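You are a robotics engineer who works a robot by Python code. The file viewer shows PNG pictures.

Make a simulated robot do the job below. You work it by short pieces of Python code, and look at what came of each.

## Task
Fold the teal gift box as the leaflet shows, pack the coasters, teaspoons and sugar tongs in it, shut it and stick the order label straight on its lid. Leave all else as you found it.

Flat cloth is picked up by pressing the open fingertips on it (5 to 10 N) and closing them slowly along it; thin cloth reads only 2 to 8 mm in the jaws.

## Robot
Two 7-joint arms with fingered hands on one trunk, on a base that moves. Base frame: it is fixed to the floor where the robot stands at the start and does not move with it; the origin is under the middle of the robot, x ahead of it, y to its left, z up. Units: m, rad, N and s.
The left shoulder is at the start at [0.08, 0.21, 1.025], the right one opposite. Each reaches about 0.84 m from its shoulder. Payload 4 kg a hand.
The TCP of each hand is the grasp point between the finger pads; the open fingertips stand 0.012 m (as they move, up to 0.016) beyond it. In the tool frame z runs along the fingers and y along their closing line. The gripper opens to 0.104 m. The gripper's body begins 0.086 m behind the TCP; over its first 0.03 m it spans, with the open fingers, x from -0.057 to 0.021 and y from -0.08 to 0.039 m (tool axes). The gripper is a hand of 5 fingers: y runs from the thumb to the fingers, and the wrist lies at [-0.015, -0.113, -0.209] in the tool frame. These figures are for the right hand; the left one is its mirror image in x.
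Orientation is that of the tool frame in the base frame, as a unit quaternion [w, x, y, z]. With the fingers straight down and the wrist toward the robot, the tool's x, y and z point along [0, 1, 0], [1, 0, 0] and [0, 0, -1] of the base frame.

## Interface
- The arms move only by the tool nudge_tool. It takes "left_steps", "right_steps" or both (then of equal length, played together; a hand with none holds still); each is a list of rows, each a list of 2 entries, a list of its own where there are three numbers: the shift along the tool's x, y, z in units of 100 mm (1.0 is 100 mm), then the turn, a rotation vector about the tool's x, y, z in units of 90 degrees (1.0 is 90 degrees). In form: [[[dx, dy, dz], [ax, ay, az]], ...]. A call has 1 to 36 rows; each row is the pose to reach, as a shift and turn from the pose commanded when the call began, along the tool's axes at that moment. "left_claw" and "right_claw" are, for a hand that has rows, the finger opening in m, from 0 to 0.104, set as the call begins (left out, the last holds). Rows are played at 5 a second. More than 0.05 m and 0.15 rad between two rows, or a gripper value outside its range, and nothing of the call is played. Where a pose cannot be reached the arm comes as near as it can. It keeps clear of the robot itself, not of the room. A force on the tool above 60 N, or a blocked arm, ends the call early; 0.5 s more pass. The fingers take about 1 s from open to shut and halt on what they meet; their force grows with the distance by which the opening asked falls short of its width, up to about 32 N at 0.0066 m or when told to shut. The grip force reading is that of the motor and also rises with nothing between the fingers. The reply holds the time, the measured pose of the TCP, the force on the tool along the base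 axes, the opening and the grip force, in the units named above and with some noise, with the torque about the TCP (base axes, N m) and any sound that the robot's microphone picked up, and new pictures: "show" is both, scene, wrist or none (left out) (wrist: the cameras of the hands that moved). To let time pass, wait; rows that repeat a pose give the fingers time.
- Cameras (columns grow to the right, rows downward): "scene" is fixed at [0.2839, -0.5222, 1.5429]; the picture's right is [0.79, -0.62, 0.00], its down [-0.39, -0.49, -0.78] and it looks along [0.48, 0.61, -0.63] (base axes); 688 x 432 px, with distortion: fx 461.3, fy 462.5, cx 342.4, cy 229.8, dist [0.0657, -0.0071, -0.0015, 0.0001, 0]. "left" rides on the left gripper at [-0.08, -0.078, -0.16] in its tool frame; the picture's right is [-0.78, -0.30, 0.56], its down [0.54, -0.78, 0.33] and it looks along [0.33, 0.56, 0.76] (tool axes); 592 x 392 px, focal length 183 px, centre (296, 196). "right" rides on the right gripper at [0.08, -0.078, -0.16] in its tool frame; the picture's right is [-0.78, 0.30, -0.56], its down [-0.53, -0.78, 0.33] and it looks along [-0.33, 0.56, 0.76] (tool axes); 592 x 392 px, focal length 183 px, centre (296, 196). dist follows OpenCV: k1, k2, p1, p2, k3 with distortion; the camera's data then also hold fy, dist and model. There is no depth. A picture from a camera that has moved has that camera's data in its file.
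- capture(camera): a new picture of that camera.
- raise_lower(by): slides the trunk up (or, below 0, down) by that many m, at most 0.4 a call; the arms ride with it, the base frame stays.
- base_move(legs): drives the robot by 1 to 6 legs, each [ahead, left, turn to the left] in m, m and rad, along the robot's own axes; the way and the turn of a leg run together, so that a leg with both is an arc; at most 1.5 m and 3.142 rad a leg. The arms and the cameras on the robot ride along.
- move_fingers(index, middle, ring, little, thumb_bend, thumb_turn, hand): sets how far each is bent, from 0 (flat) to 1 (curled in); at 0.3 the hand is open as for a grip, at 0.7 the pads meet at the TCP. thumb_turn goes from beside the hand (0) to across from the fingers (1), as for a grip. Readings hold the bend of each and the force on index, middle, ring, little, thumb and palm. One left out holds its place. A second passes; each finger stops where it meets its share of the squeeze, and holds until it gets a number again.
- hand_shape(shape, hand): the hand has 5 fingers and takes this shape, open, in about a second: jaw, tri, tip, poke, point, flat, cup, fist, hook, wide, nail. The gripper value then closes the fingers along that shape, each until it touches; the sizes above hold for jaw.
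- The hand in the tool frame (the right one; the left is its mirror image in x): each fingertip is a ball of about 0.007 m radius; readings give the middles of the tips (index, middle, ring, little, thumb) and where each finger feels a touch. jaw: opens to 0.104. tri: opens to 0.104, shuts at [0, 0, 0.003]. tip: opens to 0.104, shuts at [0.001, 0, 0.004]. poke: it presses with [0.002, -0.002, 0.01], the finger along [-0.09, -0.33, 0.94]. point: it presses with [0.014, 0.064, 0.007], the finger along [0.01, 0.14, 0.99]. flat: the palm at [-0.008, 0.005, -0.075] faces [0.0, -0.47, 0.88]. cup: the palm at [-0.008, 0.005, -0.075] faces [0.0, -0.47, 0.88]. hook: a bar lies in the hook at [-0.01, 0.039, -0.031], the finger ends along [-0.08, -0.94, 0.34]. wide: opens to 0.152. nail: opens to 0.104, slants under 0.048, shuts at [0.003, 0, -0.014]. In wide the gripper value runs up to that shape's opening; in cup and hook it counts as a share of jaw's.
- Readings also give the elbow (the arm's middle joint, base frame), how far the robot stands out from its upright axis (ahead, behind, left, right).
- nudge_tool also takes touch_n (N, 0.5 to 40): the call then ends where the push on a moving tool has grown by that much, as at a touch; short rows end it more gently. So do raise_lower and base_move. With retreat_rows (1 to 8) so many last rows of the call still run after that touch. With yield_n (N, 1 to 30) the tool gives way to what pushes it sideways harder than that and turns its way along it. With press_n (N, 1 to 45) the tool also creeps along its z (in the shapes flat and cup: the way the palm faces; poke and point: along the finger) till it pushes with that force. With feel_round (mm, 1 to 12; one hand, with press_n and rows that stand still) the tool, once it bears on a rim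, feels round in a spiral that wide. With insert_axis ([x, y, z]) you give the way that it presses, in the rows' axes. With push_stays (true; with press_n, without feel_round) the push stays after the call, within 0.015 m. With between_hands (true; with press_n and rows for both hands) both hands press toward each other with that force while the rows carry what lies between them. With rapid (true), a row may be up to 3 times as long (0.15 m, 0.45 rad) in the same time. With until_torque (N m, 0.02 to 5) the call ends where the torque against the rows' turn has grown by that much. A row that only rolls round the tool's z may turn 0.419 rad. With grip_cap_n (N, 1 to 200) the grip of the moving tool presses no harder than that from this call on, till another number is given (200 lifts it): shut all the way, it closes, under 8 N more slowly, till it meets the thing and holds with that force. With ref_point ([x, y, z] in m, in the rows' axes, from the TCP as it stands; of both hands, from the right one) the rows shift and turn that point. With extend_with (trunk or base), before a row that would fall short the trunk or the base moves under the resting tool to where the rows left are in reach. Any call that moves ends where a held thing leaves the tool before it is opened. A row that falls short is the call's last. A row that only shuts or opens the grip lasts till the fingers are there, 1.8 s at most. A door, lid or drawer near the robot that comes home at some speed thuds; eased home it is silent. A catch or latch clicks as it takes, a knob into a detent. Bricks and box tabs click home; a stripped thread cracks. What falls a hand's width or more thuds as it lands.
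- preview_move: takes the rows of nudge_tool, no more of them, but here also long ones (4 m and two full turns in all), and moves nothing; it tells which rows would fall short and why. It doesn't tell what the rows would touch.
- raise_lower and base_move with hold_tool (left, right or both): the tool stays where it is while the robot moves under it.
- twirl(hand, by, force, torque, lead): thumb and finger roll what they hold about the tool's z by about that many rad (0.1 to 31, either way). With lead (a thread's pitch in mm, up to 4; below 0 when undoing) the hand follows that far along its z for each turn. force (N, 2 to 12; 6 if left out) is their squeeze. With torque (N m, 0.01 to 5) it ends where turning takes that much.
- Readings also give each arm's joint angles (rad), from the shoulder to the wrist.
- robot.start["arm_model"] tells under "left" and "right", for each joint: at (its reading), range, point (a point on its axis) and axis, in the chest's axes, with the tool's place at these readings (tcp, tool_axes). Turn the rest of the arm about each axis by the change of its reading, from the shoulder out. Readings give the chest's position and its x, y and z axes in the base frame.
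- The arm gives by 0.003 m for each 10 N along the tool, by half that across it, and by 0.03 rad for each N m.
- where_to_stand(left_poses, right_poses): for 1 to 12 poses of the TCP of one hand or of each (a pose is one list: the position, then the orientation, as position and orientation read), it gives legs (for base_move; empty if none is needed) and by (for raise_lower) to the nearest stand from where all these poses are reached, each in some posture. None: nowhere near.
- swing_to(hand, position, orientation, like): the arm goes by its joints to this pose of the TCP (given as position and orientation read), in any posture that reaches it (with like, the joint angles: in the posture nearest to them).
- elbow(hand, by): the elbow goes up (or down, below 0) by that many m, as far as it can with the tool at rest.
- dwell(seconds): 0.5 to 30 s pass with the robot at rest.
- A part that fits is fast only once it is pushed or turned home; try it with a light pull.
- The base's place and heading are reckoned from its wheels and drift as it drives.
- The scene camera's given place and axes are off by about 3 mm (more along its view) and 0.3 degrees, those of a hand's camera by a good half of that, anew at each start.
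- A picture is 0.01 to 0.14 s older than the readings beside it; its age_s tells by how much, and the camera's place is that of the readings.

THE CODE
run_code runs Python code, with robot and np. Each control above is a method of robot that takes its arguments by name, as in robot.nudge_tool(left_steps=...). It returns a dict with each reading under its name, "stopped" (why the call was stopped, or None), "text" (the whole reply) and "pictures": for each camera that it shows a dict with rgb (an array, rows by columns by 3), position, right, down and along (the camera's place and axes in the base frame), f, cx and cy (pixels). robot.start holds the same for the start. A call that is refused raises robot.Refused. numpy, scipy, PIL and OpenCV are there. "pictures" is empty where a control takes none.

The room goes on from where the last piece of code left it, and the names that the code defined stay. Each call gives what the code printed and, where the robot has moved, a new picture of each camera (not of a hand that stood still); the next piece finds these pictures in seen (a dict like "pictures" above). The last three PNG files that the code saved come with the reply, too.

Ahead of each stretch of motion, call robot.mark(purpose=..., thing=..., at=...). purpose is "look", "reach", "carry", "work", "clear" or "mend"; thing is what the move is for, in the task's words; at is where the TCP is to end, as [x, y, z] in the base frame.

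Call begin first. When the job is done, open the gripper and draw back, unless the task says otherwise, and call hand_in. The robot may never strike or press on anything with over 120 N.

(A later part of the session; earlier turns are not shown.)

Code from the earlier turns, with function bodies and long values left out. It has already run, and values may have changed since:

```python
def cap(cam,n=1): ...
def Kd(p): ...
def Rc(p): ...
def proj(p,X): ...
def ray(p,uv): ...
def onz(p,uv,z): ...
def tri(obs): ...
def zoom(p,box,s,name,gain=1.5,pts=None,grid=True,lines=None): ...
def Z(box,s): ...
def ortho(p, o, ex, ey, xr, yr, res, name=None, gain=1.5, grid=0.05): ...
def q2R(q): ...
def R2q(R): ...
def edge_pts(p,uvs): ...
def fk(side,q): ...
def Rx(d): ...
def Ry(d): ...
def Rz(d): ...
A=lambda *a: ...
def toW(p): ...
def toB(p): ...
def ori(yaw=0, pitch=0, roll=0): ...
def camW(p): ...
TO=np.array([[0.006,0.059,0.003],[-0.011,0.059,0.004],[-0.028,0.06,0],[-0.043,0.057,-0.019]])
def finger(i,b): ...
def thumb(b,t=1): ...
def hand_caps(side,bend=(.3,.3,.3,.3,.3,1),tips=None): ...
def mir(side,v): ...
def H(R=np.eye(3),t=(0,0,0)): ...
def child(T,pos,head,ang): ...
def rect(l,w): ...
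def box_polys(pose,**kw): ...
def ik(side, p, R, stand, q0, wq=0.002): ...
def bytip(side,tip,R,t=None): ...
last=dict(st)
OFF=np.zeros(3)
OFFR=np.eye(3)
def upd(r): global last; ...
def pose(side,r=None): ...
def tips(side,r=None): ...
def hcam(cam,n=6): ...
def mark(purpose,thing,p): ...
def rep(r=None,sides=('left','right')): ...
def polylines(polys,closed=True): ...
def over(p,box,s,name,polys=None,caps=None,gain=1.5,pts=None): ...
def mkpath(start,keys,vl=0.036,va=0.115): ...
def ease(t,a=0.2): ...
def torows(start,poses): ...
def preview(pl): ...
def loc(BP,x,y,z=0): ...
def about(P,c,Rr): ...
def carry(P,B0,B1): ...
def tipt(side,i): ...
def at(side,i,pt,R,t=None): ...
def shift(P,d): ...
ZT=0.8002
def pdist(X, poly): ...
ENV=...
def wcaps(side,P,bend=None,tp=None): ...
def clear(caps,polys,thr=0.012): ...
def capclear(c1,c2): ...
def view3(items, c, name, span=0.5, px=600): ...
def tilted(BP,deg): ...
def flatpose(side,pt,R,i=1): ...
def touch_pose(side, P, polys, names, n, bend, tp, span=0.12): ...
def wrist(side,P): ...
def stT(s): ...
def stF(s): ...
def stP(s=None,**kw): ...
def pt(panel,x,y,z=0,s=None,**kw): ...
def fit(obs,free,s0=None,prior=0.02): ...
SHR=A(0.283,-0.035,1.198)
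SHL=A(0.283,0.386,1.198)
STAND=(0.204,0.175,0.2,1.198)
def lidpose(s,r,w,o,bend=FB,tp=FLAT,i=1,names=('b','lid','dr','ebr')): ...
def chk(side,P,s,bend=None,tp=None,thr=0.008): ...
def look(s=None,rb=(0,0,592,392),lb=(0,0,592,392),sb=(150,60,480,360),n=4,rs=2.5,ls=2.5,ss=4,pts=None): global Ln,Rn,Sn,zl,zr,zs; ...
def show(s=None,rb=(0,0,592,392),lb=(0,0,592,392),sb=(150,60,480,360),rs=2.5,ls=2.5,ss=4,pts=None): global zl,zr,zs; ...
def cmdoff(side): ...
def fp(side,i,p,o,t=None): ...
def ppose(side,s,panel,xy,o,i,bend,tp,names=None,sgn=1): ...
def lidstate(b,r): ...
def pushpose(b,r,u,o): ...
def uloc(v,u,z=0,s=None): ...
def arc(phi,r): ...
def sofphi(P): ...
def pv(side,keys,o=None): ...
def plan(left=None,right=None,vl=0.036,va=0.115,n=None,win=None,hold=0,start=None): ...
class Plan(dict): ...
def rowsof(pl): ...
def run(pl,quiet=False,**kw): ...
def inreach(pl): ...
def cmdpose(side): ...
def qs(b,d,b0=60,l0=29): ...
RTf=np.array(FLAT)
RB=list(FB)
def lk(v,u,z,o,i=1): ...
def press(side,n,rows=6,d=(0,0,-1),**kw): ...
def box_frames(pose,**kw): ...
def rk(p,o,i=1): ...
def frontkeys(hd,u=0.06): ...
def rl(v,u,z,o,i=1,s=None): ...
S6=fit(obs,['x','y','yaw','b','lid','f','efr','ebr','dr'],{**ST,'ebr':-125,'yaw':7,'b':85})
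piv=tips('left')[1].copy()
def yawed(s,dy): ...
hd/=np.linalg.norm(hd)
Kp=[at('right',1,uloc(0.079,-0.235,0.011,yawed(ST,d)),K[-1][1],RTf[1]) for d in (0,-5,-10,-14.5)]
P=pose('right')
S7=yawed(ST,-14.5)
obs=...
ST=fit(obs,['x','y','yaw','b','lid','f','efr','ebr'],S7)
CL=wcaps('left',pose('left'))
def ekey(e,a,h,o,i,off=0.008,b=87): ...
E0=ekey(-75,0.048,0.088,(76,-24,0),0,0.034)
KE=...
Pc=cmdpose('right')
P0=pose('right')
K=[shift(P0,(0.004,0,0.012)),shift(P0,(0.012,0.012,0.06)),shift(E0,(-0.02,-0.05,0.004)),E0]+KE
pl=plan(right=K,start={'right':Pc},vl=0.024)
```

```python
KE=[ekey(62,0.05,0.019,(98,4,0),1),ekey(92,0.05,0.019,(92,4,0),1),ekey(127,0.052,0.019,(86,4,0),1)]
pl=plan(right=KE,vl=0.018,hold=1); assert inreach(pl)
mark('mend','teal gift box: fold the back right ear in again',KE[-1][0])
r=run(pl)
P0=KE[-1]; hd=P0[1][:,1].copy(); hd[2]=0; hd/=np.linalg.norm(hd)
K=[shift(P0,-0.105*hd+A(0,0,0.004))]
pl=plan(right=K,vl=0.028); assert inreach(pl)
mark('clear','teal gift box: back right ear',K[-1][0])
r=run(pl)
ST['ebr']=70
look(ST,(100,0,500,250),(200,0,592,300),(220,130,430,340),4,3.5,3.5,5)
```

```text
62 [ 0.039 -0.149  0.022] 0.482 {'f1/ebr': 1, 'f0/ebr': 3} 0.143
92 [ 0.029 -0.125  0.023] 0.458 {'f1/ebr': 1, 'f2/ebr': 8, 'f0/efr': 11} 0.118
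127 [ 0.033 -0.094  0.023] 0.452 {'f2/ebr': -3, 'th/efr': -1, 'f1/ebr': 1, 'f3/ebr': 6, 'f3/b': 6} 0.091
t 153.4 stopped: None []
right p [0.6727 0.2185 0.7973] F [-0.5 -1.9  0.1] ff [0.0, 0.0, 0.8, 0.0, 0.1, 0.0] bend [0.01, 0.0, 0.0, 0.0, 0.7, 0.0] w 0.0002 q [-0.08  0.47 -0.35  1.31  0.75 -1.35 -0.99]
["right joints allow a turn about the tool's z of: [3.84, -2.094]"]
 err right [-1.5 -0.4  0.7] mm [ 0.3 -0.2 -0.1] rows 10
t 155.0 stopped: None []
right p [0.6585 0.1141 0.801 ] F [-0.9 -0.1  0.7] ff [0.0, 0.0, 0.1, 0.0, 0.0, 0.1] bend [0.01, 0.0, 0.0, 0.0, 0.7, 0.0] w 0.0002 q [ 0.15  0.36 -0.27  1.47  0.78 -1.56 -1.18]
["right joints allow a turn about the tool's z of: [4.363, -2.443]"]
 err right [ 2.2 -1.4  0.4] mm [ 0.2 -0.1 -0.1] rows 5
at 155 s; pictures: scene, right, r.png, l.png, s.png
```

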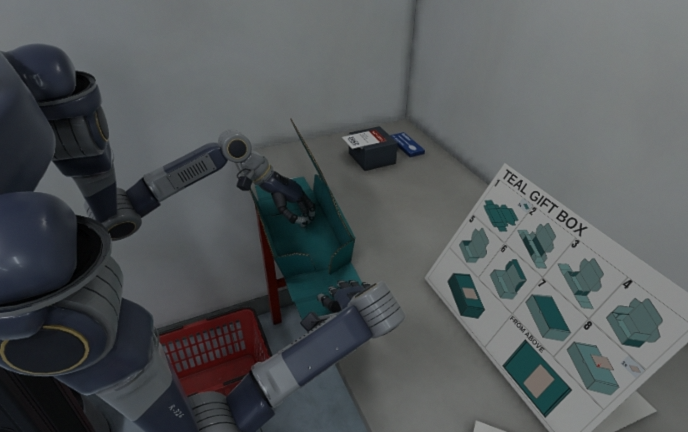

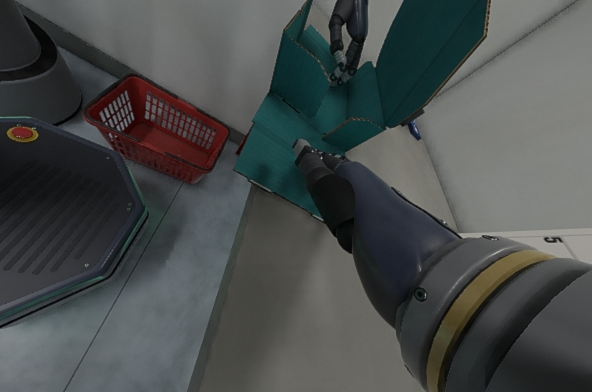

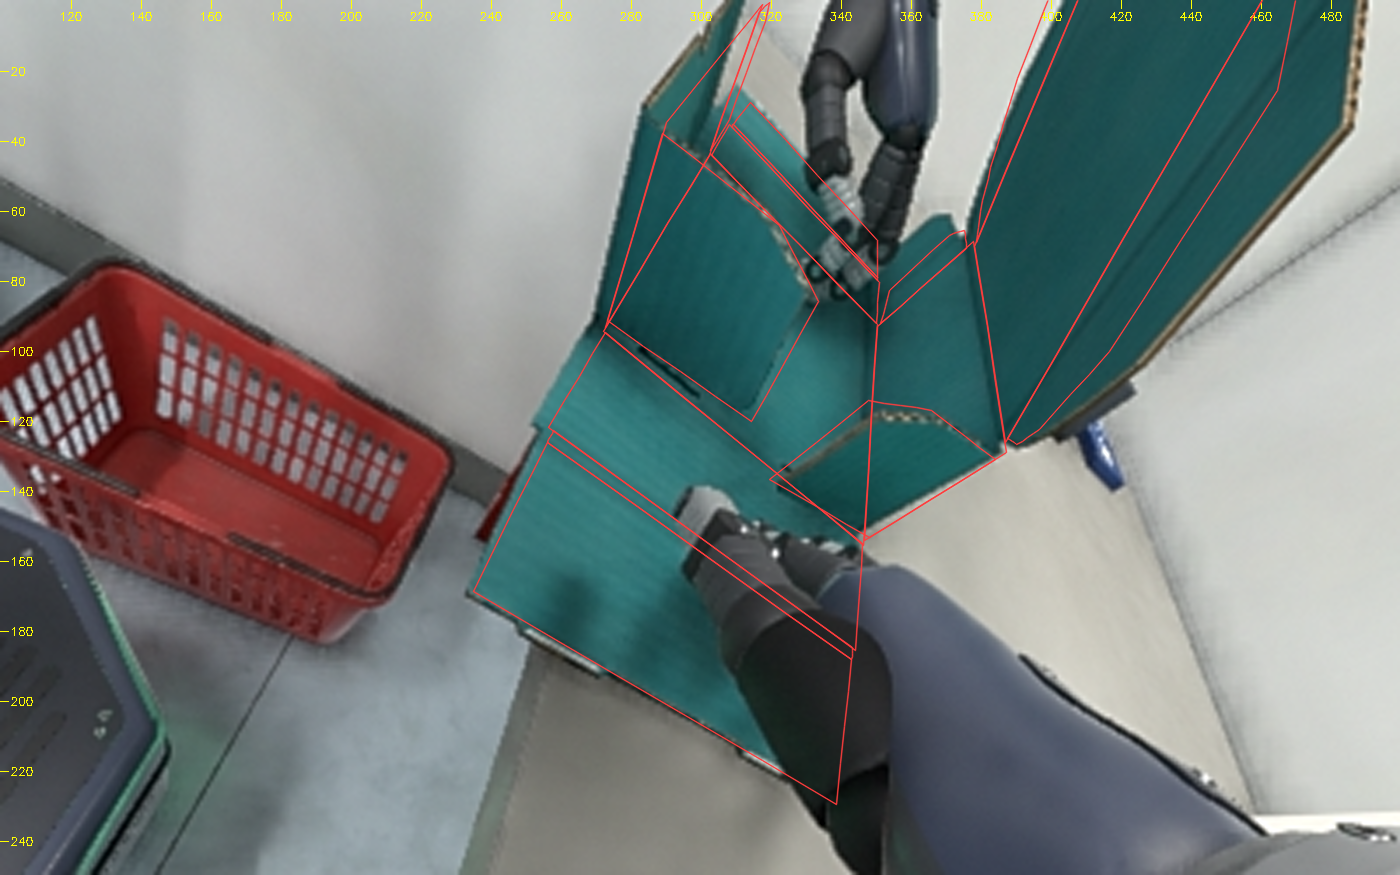

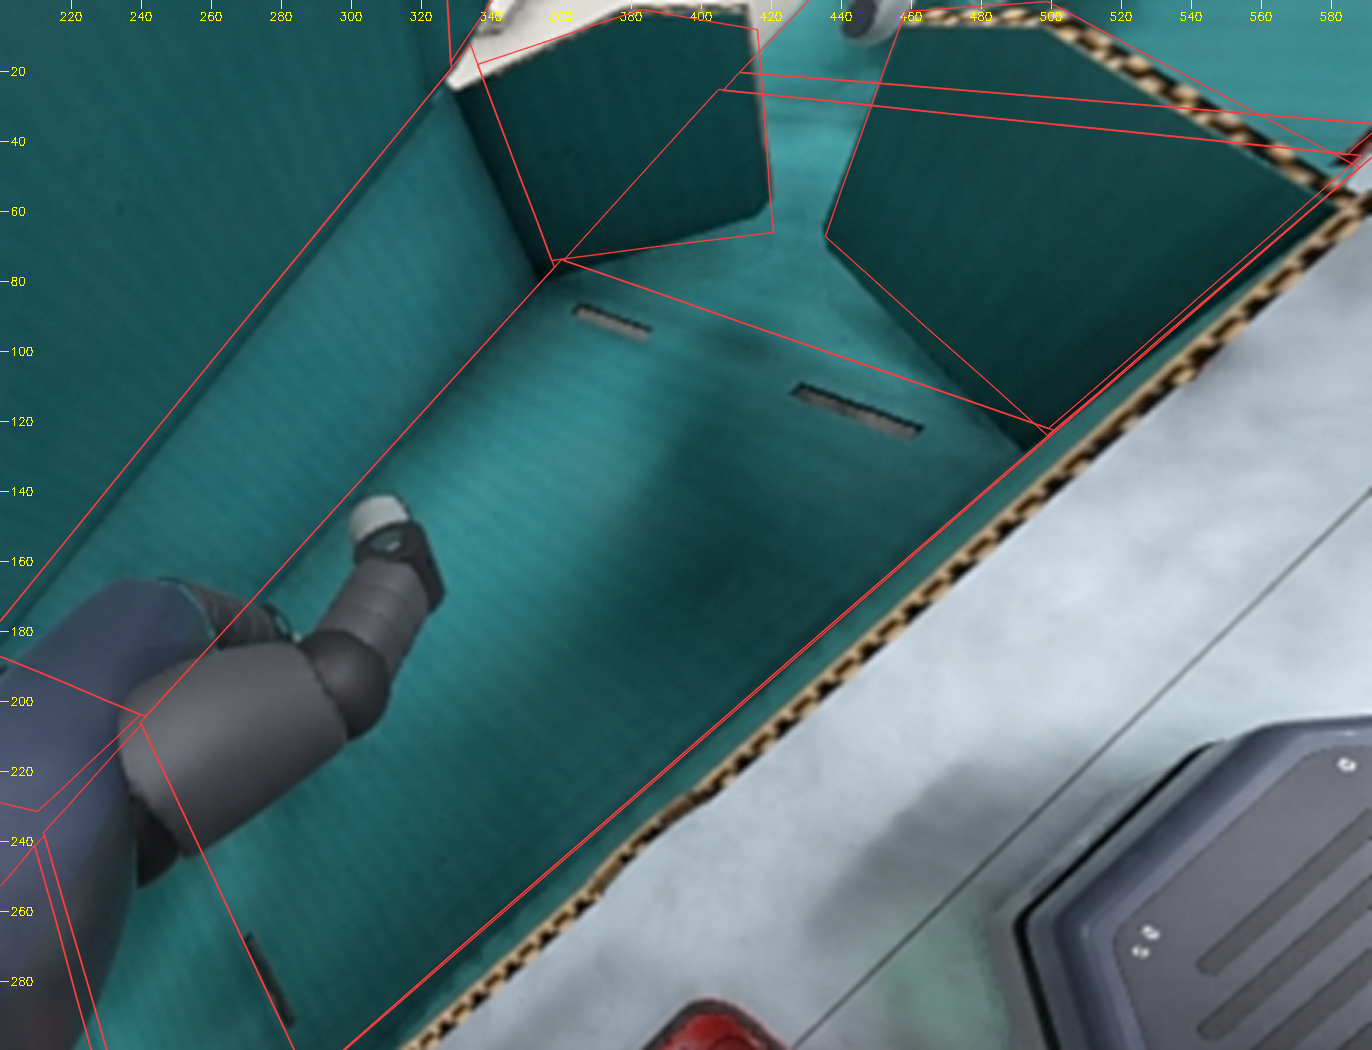

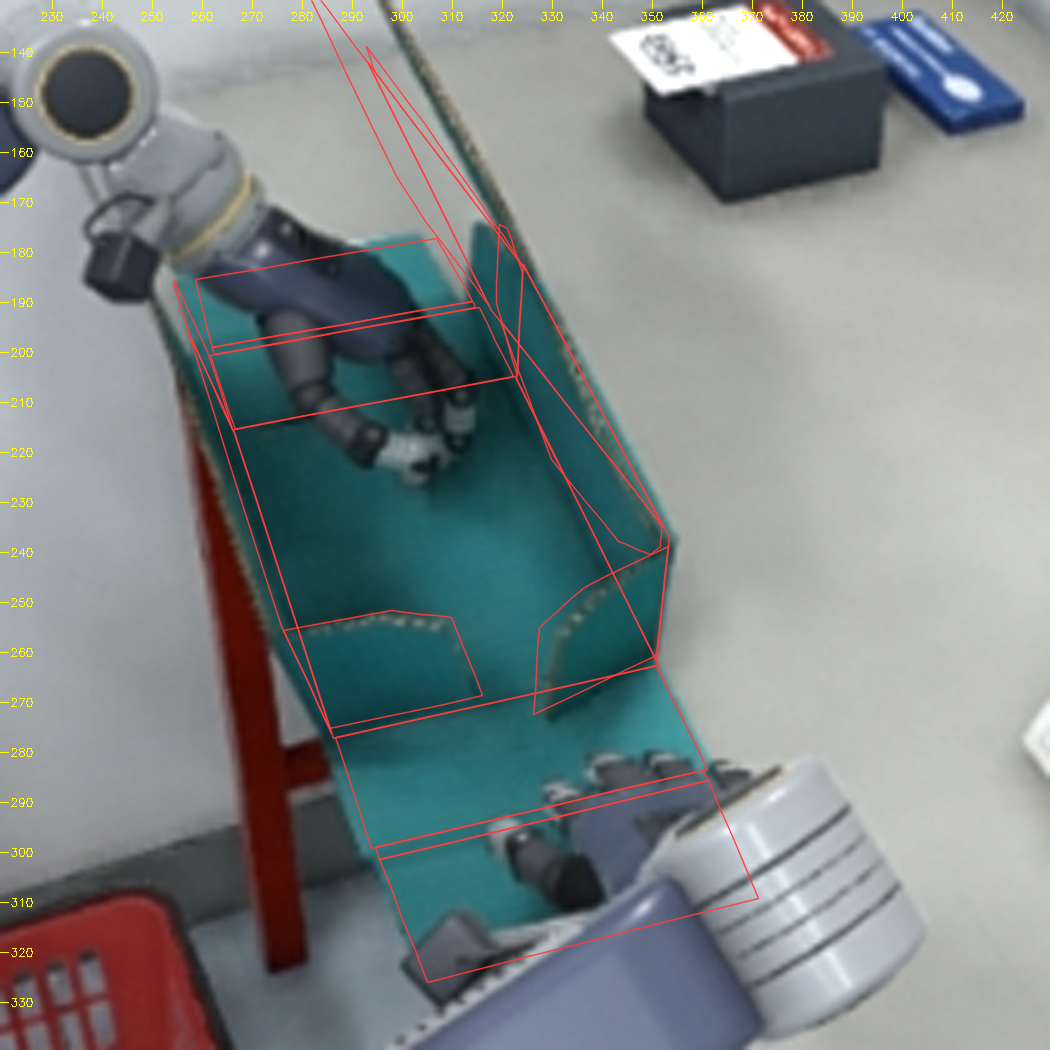

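```python
_bf=box_frames
def box_frames(pose,**kw):
    P=_bf(pose,**kw)
    for o in ('ol','orr'): P[o]=(P[o][0],[(0,-.078),(.071,-.0795),(.071,.0795),(0,.078)])
    return P
obs=[(Rn,'ir',(0.071,-0.072),(233,169.5)),(Rn,'floor',(0.078,-0.122),(346,153)),(Rn,'orr',(0.071,-0.0795),(252,122)),(Rn,'floor',(-0.078,-0.122),(270,92)),(Rn,'efr',(0.072,-0.003),(312.5,117)),(Rn,'efr',(0.072,-0.055),(331,84)),(Rn,'b',(0.074,-0.1185),(386,128)),(Rn,'ebr',(0.072,0.003),(321,137)),(Rn,'ebr',(0.072,0.055),(349,118)),(Rn,'f',(0.072,0.1185),(283.5,30)),(Rn,'dr',(0.065,0.125),(486,35)),(Rn,'dr',(0.065,0.068),(425,104)),
(Sn,'tuck',(0.066,0.092),(291,118.5)),(Sn,'il',(0.071,-0.072),(303.5,176)),(Sn,'ir',(0.071,-0.072),(305,327.5)),(Sn,'orr',(0.071,-0.0795),(292,301.5)),(Sn,'f',(0.072,0.1185),(275,256)),(Sn,'ebr',(0.072,0.003),(329.5,273)),(Sn,'floor',(0.078,-0.122),(351,263))]
ST=fit(obs,['x','y','yaw','b','lid','f','efr','ebr','dr'],ST)
TOl=np.array(TO)*A(-1,1,1) if np.array(TO)[3][0]<0 else np.array(TO); print(TOl)
def jawtips(side,w):
    O=np.array([[0.006,0.059,0.003],[-0.011,0.059,0.004],[-0.028,0.06,0],[-0.043,0.057,-0.019],[0,-0.06,0.002]]); C=np.array([[0.006,0.007,0.004],[-0.011,0.007,0.004],[-0.027,0.008,0],[-0.042,0.01,-0.012],[0,-0.008,0.003]])
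    t=C+(O-C)*w/0.104; return t*(A(-1,1,1) if side=='left' else 1),[0.7-0.4*w/0.104]*5+[1]
JT,JB=jawtips('left',0.08)
def lj(v,u,z,o,i=0,T=None,s=None):
    s=s or ST; return at('left',i,uloc(v,u,z,s),ori(o[0]+s['yaw'],o[1],o[2]),(JT if T is None else T)[i])
def loct(X,s=None):
    s=s or ST; return np.round((X-A(s['x'],s['y'],ZT))@Rz(s['yaw']),3)
for o in [(-75,-8,0),(-70,-8,8),(-70,-8,-8),(-60,-8,0),(-80,-8,15),(-80,-8,-15)]:
    P=lj(-0.034,-0.168,0.009,o)
    print(o,loct(JT@P[1].T+P[0]).tolist(),loct(wrist('left',P)),clear(wcaps('left',P,JB,JT),{k:v for k,v in stP(ST).items() if k not in('orr',)},0.012))
```

```text
{'x': 0.6742, 'y': 0.4153, 'yaw': -4.7, 'b': 81.3, 'lid': 30.2, 'f': 74.7, 'efr': 74.9, 'ebr': 64.1, 'dr': 10.9}
res [0.5 1.5 1.6 1.6 1.2 1.7 2.4 1.1 3.6 2.1 2.  1.1 0.9 1.8 0.4 0.8 1.6 2.  1.2]
[[-0.006  0.059  0.003]
 [ 0.011  0.059  0.004]
 [ 0.028  0.06   0.   ]
 [ 0.043  0.057 -0.019]]
(-75, -8, 0) [[-0.034, -0.168, 0.009], [-0.018, -0.163, 0.008], [-0.001, -0.161, 0.012], [0.014, -0.157, 0.03], [-0.053, -0.076, 0.023]] [-0.047 -0.038  0.241] {'wrist/tuck': -5, 'f3/ebr': -2, 'wrist/lid': 11, 'f2/ebr': 11}
(-70, -8, 8) [[-0.034, -0.168, 0.009], [-0.018, -0.162, 0.011], [-0.002, -0.158, 0.017], [0.009, -0.154, 0.036], [-0.062, -0.078, 0.024]] [-0.089 -0.051  0.242] {'f3/ebr': 2, 'f2/ebr': 12}
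(-70, -8, -8) [[-0.034, -0.168, 0.009], [-0.018, -0.162, 0.006], [-0.002, -0.158, 0.007], [0.015, -0.152, 0.023], [-0.059, -0.077, 0.022]] [-0.028 -0.029  0.236] {'wrist/tuck': -19, 'wrist/lid': -9, 'f3/ebr': -7, 'f2/ebr': 7, 'palm/efr': 10, 'palm/ebr': 11}
(-60, -8, 0) [[-0.034, -0.168, 0.009], [-0.019, -0.159, 0.008], [-0.004, -0.152, 0.012], [0.009, -0.145, 0.03], [-0.076, -0.084, 0.023]] [-0.08  -0.046  0.241] {'th/f': 1, 'f3/ebr': 2, 'f2/efr': 8, 'palm/efr': 11, 'f2/ebr': 12, 'th/efr': 12, 'f1/efr': 12}
(-80, -8, 15) [[-0.034, -0.168, 0.009], [-0.018, -0.165, 0.013], [-0.002, -0.164, 0.021], [0.008, -0.163, 0.041], [-0.048, -0.075, 0.024]] [-0.096 -0.048  0.239] {'f3/ebr': 10}
(-80, -8, -15) [[-0.034, -0.168, 0.009], [-0.018, -0.165, 0.004], [-0.001, -0.164, 0.003], [0.018, -0.161, 0.016], [-0.041, -0.074, 0.021]] [ 0.023 -0.027  0.228] {'wrist/tuck': -48, 'wrist/lid': -41, 'flange/lid': -7, 'f3/ebr': -7, 'palm/ebr': -5, 'f2/ebr': -1, 'flange/tuck': 5, 'palm/efr': 10}
at 155 s; pictures: none, as the robot has not moved
```

```python
PL1=lj(-0.028,-0.167,0.013,(-76,-8,6)); CL1=wcaps('left',shift(PL1,(0,0,-0.004)),JB,JT)
def skey(sg,v,o,r_=0.048,i=0,th=0,pr=True,CLx=None,ir=0):
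    s={**ST,'sr':sg,'ir':ir,'orr':th}
    P,who,xy=ppose('right',s,'ir',(r_,v),o,i,RB,RTf,sgn=1)
    if pr: print(sg,who,xy,loct(P[0]+P[1]@RTf[i]),np.round(wrist('right',P),2),clear(wcaps('right',P,RB,RTf),{**stP(s),**ENV},0.009),capclear(wcaps('right',P,RB,RTf),CLx or CL1),clear(CLx or CL1,{'ir':stP(s)['ir']},0.02))
    return P
KS=[skey(0,-0.058,(-10,26,0)),skey(25,-0.057,(-6,24,0)),skey(50,-0.055,(6,20,0)),skey(78,-0.052,(26,14,0)),skey(104,-0.048,(44,10,0))]
Pc=cmdpose('left'); P0=pose('left'); print(np.round(Pc[0]-P0[0],4))
Lup=shift(P0,(-0.022,0,0.08))
KL=[lj(-0.02,-0.06,0.095,(-50,-6,6)),lj(-0.028,-0.15,0.088,(-72,-8,6)),shift(PL1,(0,0,0.04)),PL1]
Kgo=[rl(-0.06,-0.255,0.035,(50,12,0),0),rl(-0.115,-0.26,0.015,(14,22,0),0),rl(-0.105,-0.25,-0.016,(-6,26,0),0),shift(KS[0],(0,0,-0.006))]
print(pv('left',[Lup]+KL)); print(pv('right',Kgo+KS))
pl=plan(left=KL,right=Kgo,start={'left':Lup})
print([min(list(clear(wcaps('left',P,JB,JT),{**stP(ST),**ENV},0.1).values())+[99]) for P in pl['left']])
print([min(list(clear(wcaps('right',P,RB,RTf),{**stP(ST),**ENV},0.1).values())+[99]) for P in pl['right']])
print([capclear(wcaps('left',a,JB,JT),wcaps('right',b,RB,RTf))[0] for a,b in zip(pl['left'],pl['right'])])
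print(clear(wcaps('left',Lup),stP(ST),0.04))
```

```text
0 f1/ir [ 0.068 -0.076] [-0.058 -0.248 -0.012] [0.33 0.22 0.86] {'f1/ir': 0, 'f0/ir': 1, 'f1/tedge': 3, 'f0/tedge': 8} (np.float64(0.071), 'th/f0') {}
25 f0/ir [ 0.049 -0.076] [-0.057 -0.248  0.013] [0.33 0.2  0.9 ] {'f0/ir': 0, 'f1/table': 7, 'f1/tedge': 7, 'f1/ir': 7} (np.float64(0.069), 'th/f0') {}
50 f0/ir [ 0.055 -0.073] [-0.055 -0.236  0.037] [0.34 0.15 0.94] {'f0/ir': 0} (np.float64(0.058), 'f0/f0') {}
78 f0/ir [ 0.048 -0.052] [-0.052 -0.211  0.053] [0.38 0.09 0.98] {'f0/ir': 0} (np.float64(0.033), 'f0/f0') {}
104 f0/ir [ 0.048 -0.048] [-0.048 -0.187  0.056] [0.44 0.06 1.  ] {'f0/ir': 0, 'f1/ir': 8} (np.float64(0.009), 'f0/f0') {'f0/ir': 1, 'palm/ir': 3, 'f1/ir': 3, 'f2/ir': 9, 'f3/ir': 15}
[-0.0021  0.001  -0.0124]
every row is in reach
right hand would fall short: row 2 (row 2: the arm would meet the robot's body; short by 0.01 m and 0.07 rad; another posture of the arm reaches the last pose; with extend_with the robot looks for a place from which the rows are in reach)
[18, 19, 20, 22, 24, 26, 28, 27, 25, 24, 23, 22, 19, 10, 14, 4, -1, -1, -2, -2]
[20, 20, 22, 23, 23, 24, 23, 23, 22, 20, 19, 21, 24, 22, 21, 23, 21, 12, 7, 3]
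[np.float64(0.237), np.float64(0.238), np.float64(0.239), np.float64(0.239), np.float64(0.238), np.float64(0.234), np.float64(0.23), np.float64(0.225), np.float64(0.217), np.float64(0.209), np.float64(0.197), np.float64(0.184), np.float64(0.169), np.float64(0.155), np.float64(0.144), np.float64(0.125), np.float64(0.111), np.float64(0.092), np.float64(0.079), np.float64(0.073)]
{}
at 155 s; pictures: scene
```

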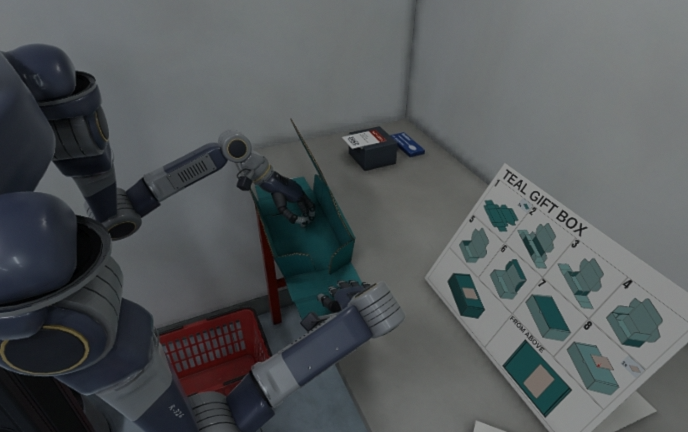

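```python
PL1=lj(-0.031,-0.167,0.013,(-80,-8,10)); CL1=wcaps('left',shift(PL1,(0,0,-0.004)),JB,JT)
KL=[lj(-0.02,-0.06,0.095,(-52,-6,8)),lj(-0.031,-0.155,0.088,(-76,-8,10)),shift(PL1,(0,-0.003,0.04)),PL1]
KS[0]=skey(0,-0.060,(-8,24,0))
Kgo=[rl(-0.035,-0.27,0.035,(52,10,0),0),rl(-0.078,-0.30,0.016,(14,18,0),0),rl(-0.080,-0.293,-0.016,(0,22,0),0),shift(KS[0],(0,0,-0.006))]
pl=plan(left=KL,right=Kgo,start={'left':Lup})
print([min(list(clear(wcaps('left',P,JB,JT),{**stP(ST),**ENV},0.1).values())+[99]) for P in pl['left']])
print([min(list(clear(wcaps('right',P,RB,RTf),{**stP(ST),**ENV},0.1).values())+[99]) for P in pl['right']])
t=pv('right',pl['right']+KS); print(t); assert 'every row' in t
p1=plan(left=[shift(P0,(-0.003,0,0.02)),Lup],start={'left':Pc}); assert inreach(p1)
mark('reach','teal gift box: hold the right outer side panel',PL1[0])
r=run(p1)
pl=plan(left=KL,right=Kgo); assert inreach(pl)
r=run(pl,left_claw=0.08)
print(loct(tips('left')),loct(tips('right')))
look(ST,(100,0,500,250),(150,50,592,350),(220,130,430,340),4,3.5,3.2,5)
```

```text
0 f1/ir [ 0.069 -0.074] [-0.06  -0.248 -0.012] [0.33 0.21 0.87] {'f1/ir': 0, 'f0/ir': 2, 'f1/tedge': 4} (np.float64(0.071), 'th/f0') {}
[18, 19, 20, 22, 25, 27, 27, 26, 25, 25, 24, 24, 11, 15, 19, 9, 7, 5, 4]
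[20, 20, 21, 22, 23, 23, 23, 24, 23, 21, 20, 21, 21, 20, 23, 16, 11, 7, 4]
right hand would fall short: row 14 (row 14: the arm would meet the robot's body; short by 0.009 m and 0.052 rad; another posture of the arm reaches the last pose; with extend_with the robot looks for a place from which the rows are in reach)
Traceback (most recent call last):
  File "code93", line 8, in <module>
    t=pv('right',pl['right']+KS); print(t); assert 'every row' in t
                                                   ^^^^^^^^^^^^^^^^
AssertionError
at 155 s; pictures: scene
```

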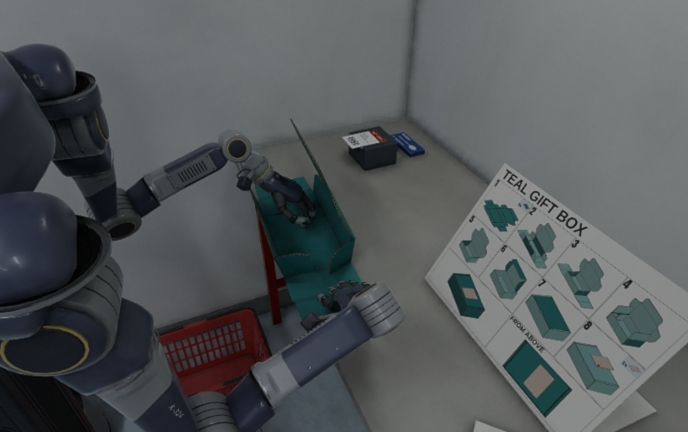

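```python
p1=plan(left=[shift(P0,(-0.003,0,0.02)),shift(P0,(0,0,0.086))],start={'left':Pc}); assert inreach(p1)
print([min(list(clear(wcaps('left',shift(p1['left'][-1],(-d,0,0))),stP(ST),0.1).values())+[99]) for d in (0,0.02,0.04,0.07)],[min(list(clear(wcaps('right',shift(pose('right'),(-d,0,0))),stP(ST),0.1).values())+[99]) for d in (0,0.02,0.04,0.07)])
mark('reach','teal gift box: hold the right outer side panel',PL1[0])
r=run(p1)
r=upd(robot.base_move(legs=[[-0.07,0,0]])); rep(r)
def restand():
    global STAND,SHR,SHL
    c=OFFR@toW(last['chest position'])+OFF; ax=toW(np.array(last['chest axes'])[0]); hd=np.degrees(np.arctan2(ax[1],ax[0]))
    STAND=(c[0],c[1],hd,c[2]); SHR=c+Rz(hd)@A(0.08,-0.21,0); SHL=c+Rz(hd)@A(0.08,0.21,0); print('stand',np.round(STAND,3))
restand()
look(ST,(100,0,500,250),(150,50,592,350),(220,130,430,340),4,3.5,3.2,5,pts=np.r_[tips('left'),tips('right')])
```

```text
[18, 37, 55, 37] [19, 20, 20, 20]
t 157.1 stopped: None []
left p [0.6529 0.477  0.9018] F [ 0.2 -0.6 -0.2] ff [0.1, 0.1, 0.1, 0.0, 0.0, 0.0] bend [0.48, 0.35, 0.46, 0.45, 0.98, 0.19] w 0.0604 q [ 1.34  0.65 -1.13  1.89  0.84 -1.48 -0.23]
["left joints allow a turn about the tool's z of: [3.142, -1.396]"]
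 err left [-1.5 -1.  -0.1] mm [ 0.3 -0.5  0.6] rows 4
t 158.7 stopped: None []
left p [0.584  0.4766 0.9027] F [ 0.6 -0.6  0.7] ff [0.0, 0.1, 0.1, 0.0, 0.0, 0.0] bend [0.48, 0.35, 0.46, 0.45, 0.99, 0.19] w 0.0592 q [ 1.34  0.65 -1.13  1.89  0.84 -1.48 -0.23]
right p [0.5872 0.1148 0.799 ] F [-0.6  0.9 -0.5] ff [0.1, 0.1, 0.1, 0.0, 0.0, 0.0] bend [0.03, 0.0, 0.0, 0.0, 0.7, 0.0] w 0.0002 q [ 0.15  0.35 -0.27  1.48  0.77 -1.56 -1.18]
stand [0.134 0.174 0.1   1.198]
at 159 s; pictures: scene, right, left, r.png, l.png, s.png
```

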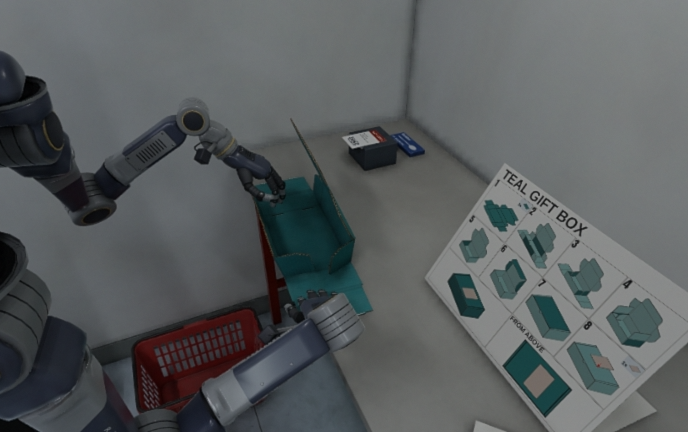

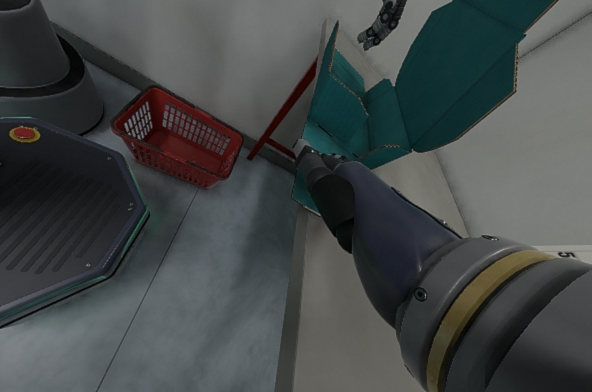

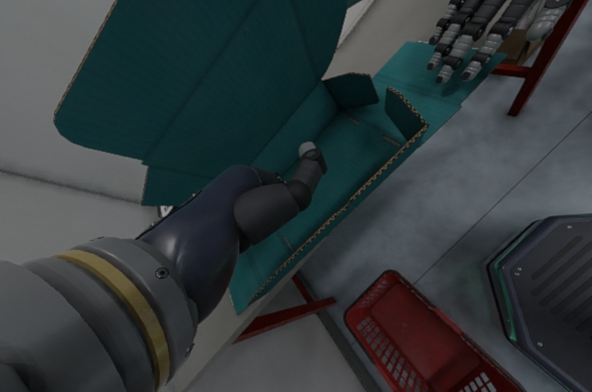

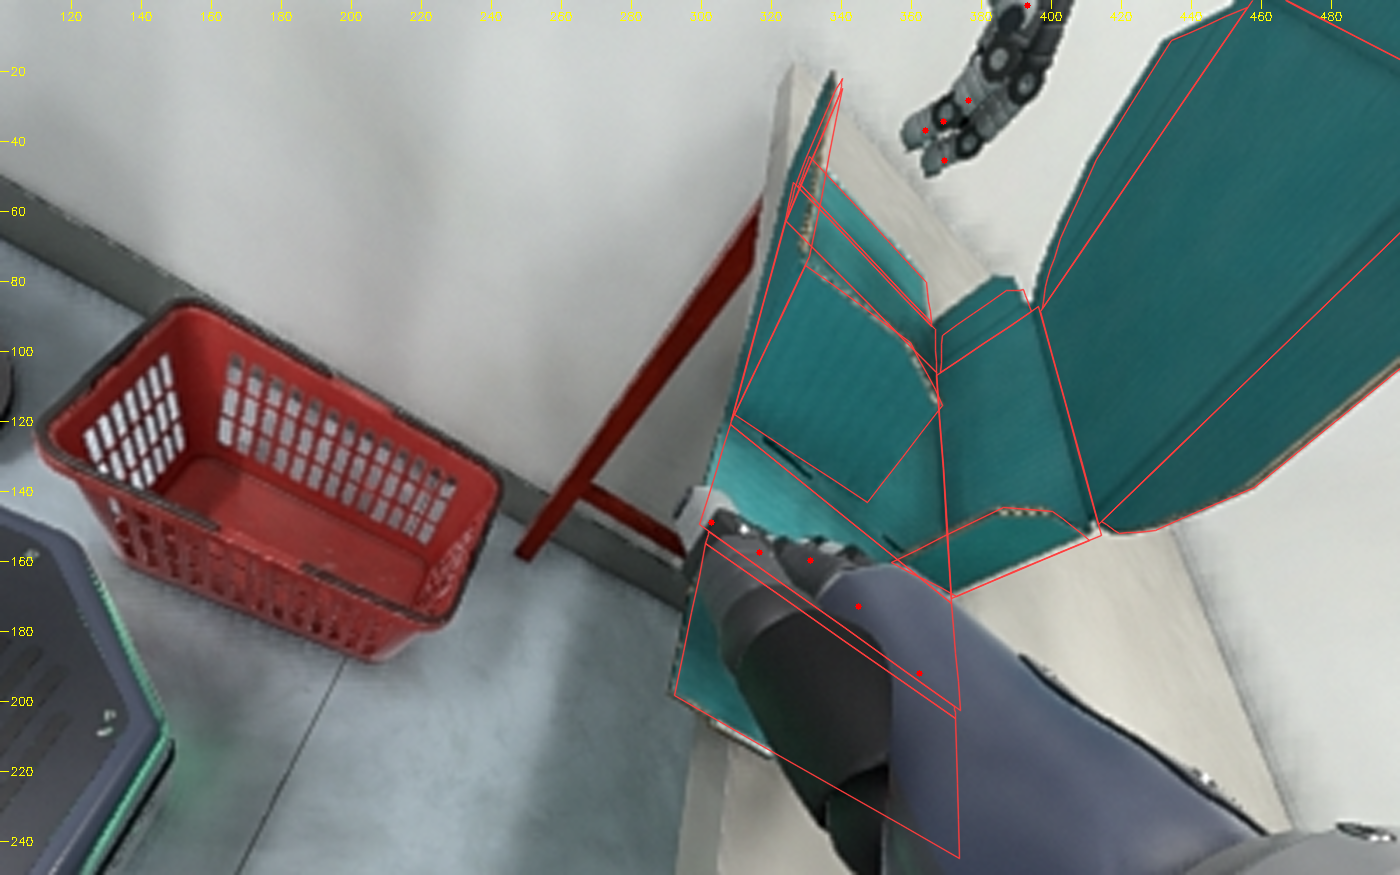

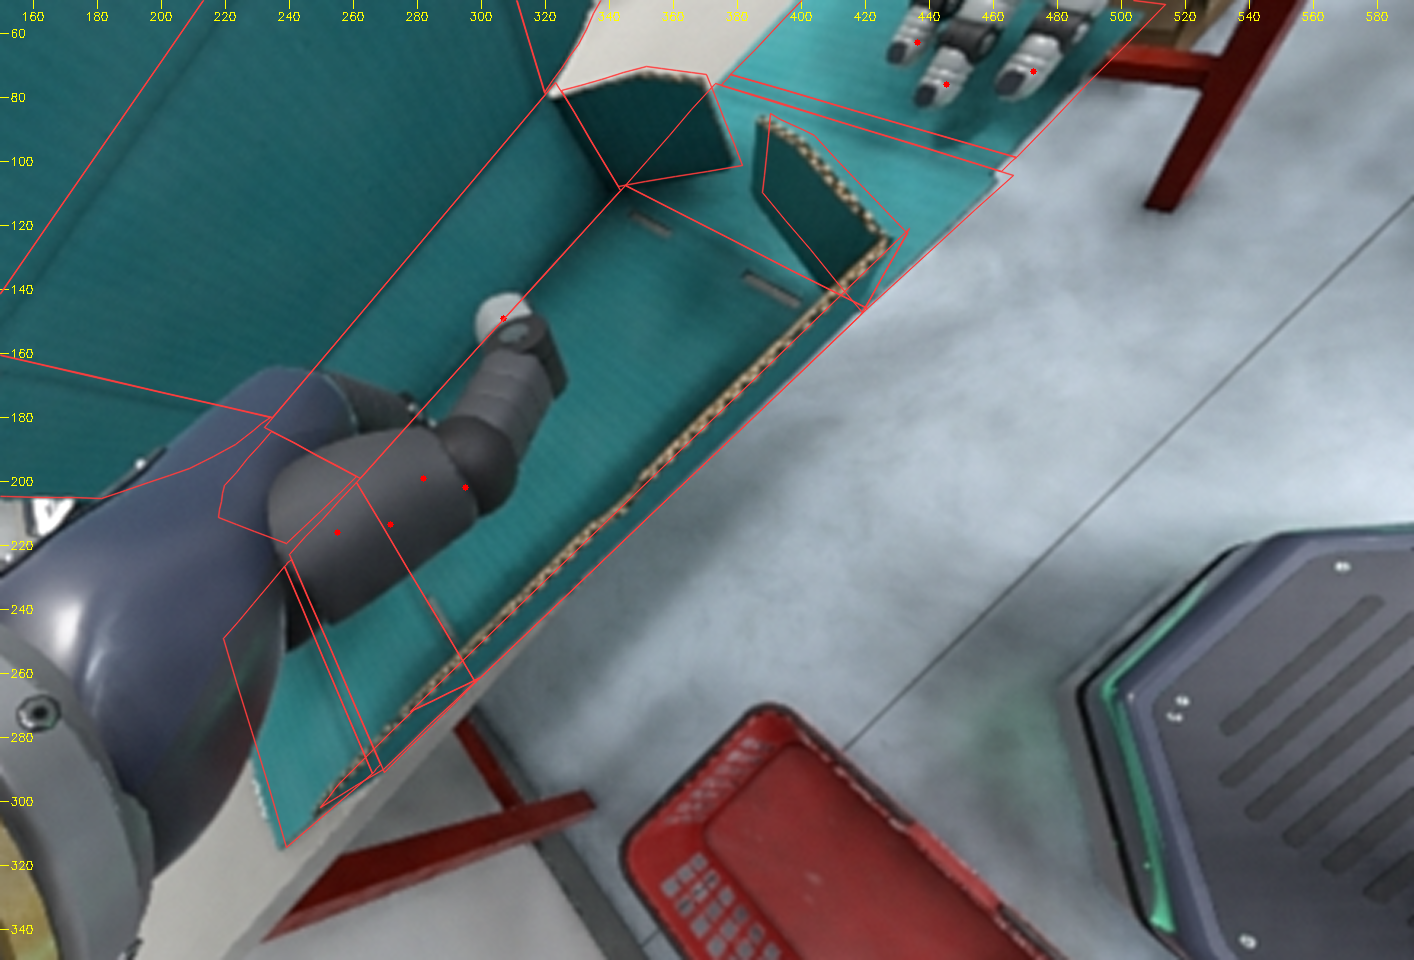

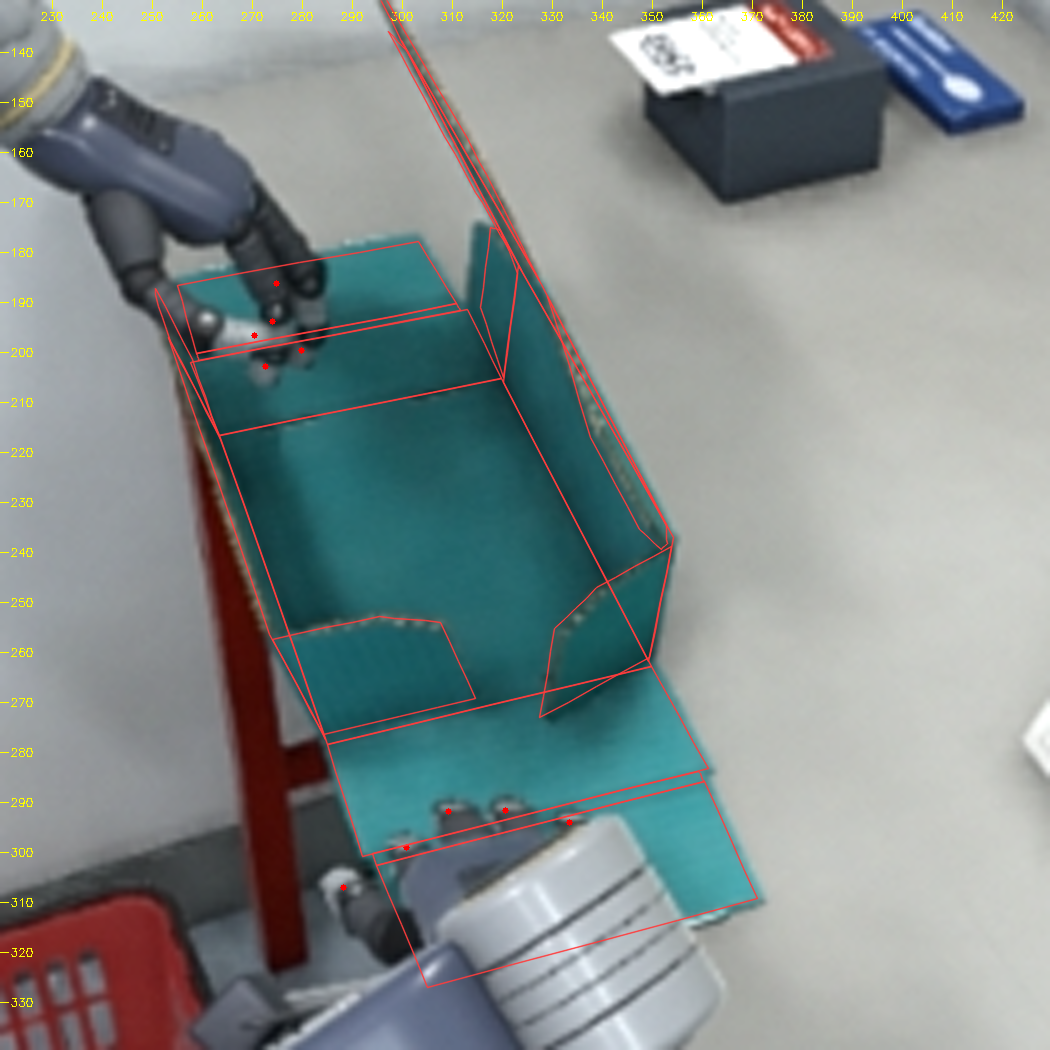

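```python
KL=[lj(-0.035,-0.06,0.095,(-52,-6,8)),lj(-0.031,-0.155,0.088,(-76,-8,10)),shift(PL1,(0,-0.003,0.04)),PL1]
Kgo=[rl(-0.07,-0.27,0.03,(46,12,0),0),rl(-0.092,-0.298,0.014,(14,19,0),0),rl(-0.084,-0.29,-0.016,(0,23,0),0),shift(KS[0],(0,0,-0.006))]
pl=plan(left=KL,right=Kgo)
print([min(list(clear(wcaps('left',P,JB,JT),{**stP(ST),**ENV},0.1).values())+[99]) for P in pl['left']])
print([min(list(clear(wcaps('right',P,RB,RTf),{**stP(ST),**ENV},0.1).values())+[99]) for P in pl['right']])
t=pv('right',pl['right']+KS); print(t); assert 'every row' in t and inreach(pl)
mark('reach','teal gift box: right side wall',PL1[0])
r=run(pl,left_claw=0.08)
print(loct(tips('left')),loct(tips('right')))
look(ST,(100,0,500,250),(150,50,592,350),(220,130,430,340),4,3.5,3.2,5)
```

```text
[46, 44, 42, 38, 34, 31, 29, 28, 29, 31, 33, 23, 10, 15, 19, 9, 7, 5, 4]
[17, 18, 19, 19, 20, 20, 19, 19, 21, 23, 25, 28, 29, 26, 23, 16, 11, 7, 4]
every row is in reach
t 164.9 stopped: None []
left p [0.6282 0.297  0.8232] F [ 0.5  0.2 -0.2] ff [0.1, 0.0, 0.1, 0.1, 0.1, 0.0] bend [0.39, 0.39, 0.4, 0.4, 0.4, 0.99] w 0.0791 q [ 0.76  0.82 -1.29  1.5   1.09 -1.29 -0.99]
right p [0.5159 0.1793 0.7226] F [ 1.6 -0.1  0.6] ff [0.0, 0.2, 0.1, 0.0, 0.0, 0.0] bend [0.01, 0.0, 0.0, 0.0, 0.7, 0.0] w 0.0002 q [ 0.64 -0.45 -1.22  1.44 -1.57 -0.85  1.49]
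["left joints allow a turn about the tool's z of: [2.443, -4.538]", "right joints allow a turn about the tool's z of: [0.0, -5.411]"]
 err left [-1.3 -0.7 -0.6] mm [ 0.2  0.1 -0.2] rows 19
 err right [0.3 0.6 2.1] mm [-0.1  0.1 -0.1] rows 19
[[-0.032 -0.168  0.012]
 [-0.017 -0.165  0.015]
 [ 0.    -0.163  0.021]
 [ 0.013 -0.164  0.038]
 [-0.045 -0.075  0.027]] [[-0.06  -0.248 -0.021]
 [-0.05  -0.271 -0.017]
 [-0.063 -0.292 -0.016]
 [-0.091 -0.311 -0.014]
 [-0.101 -0.212 -0.012]]
at 165 s; pictures: scene, right, left, r.png, l.png, s.png
```

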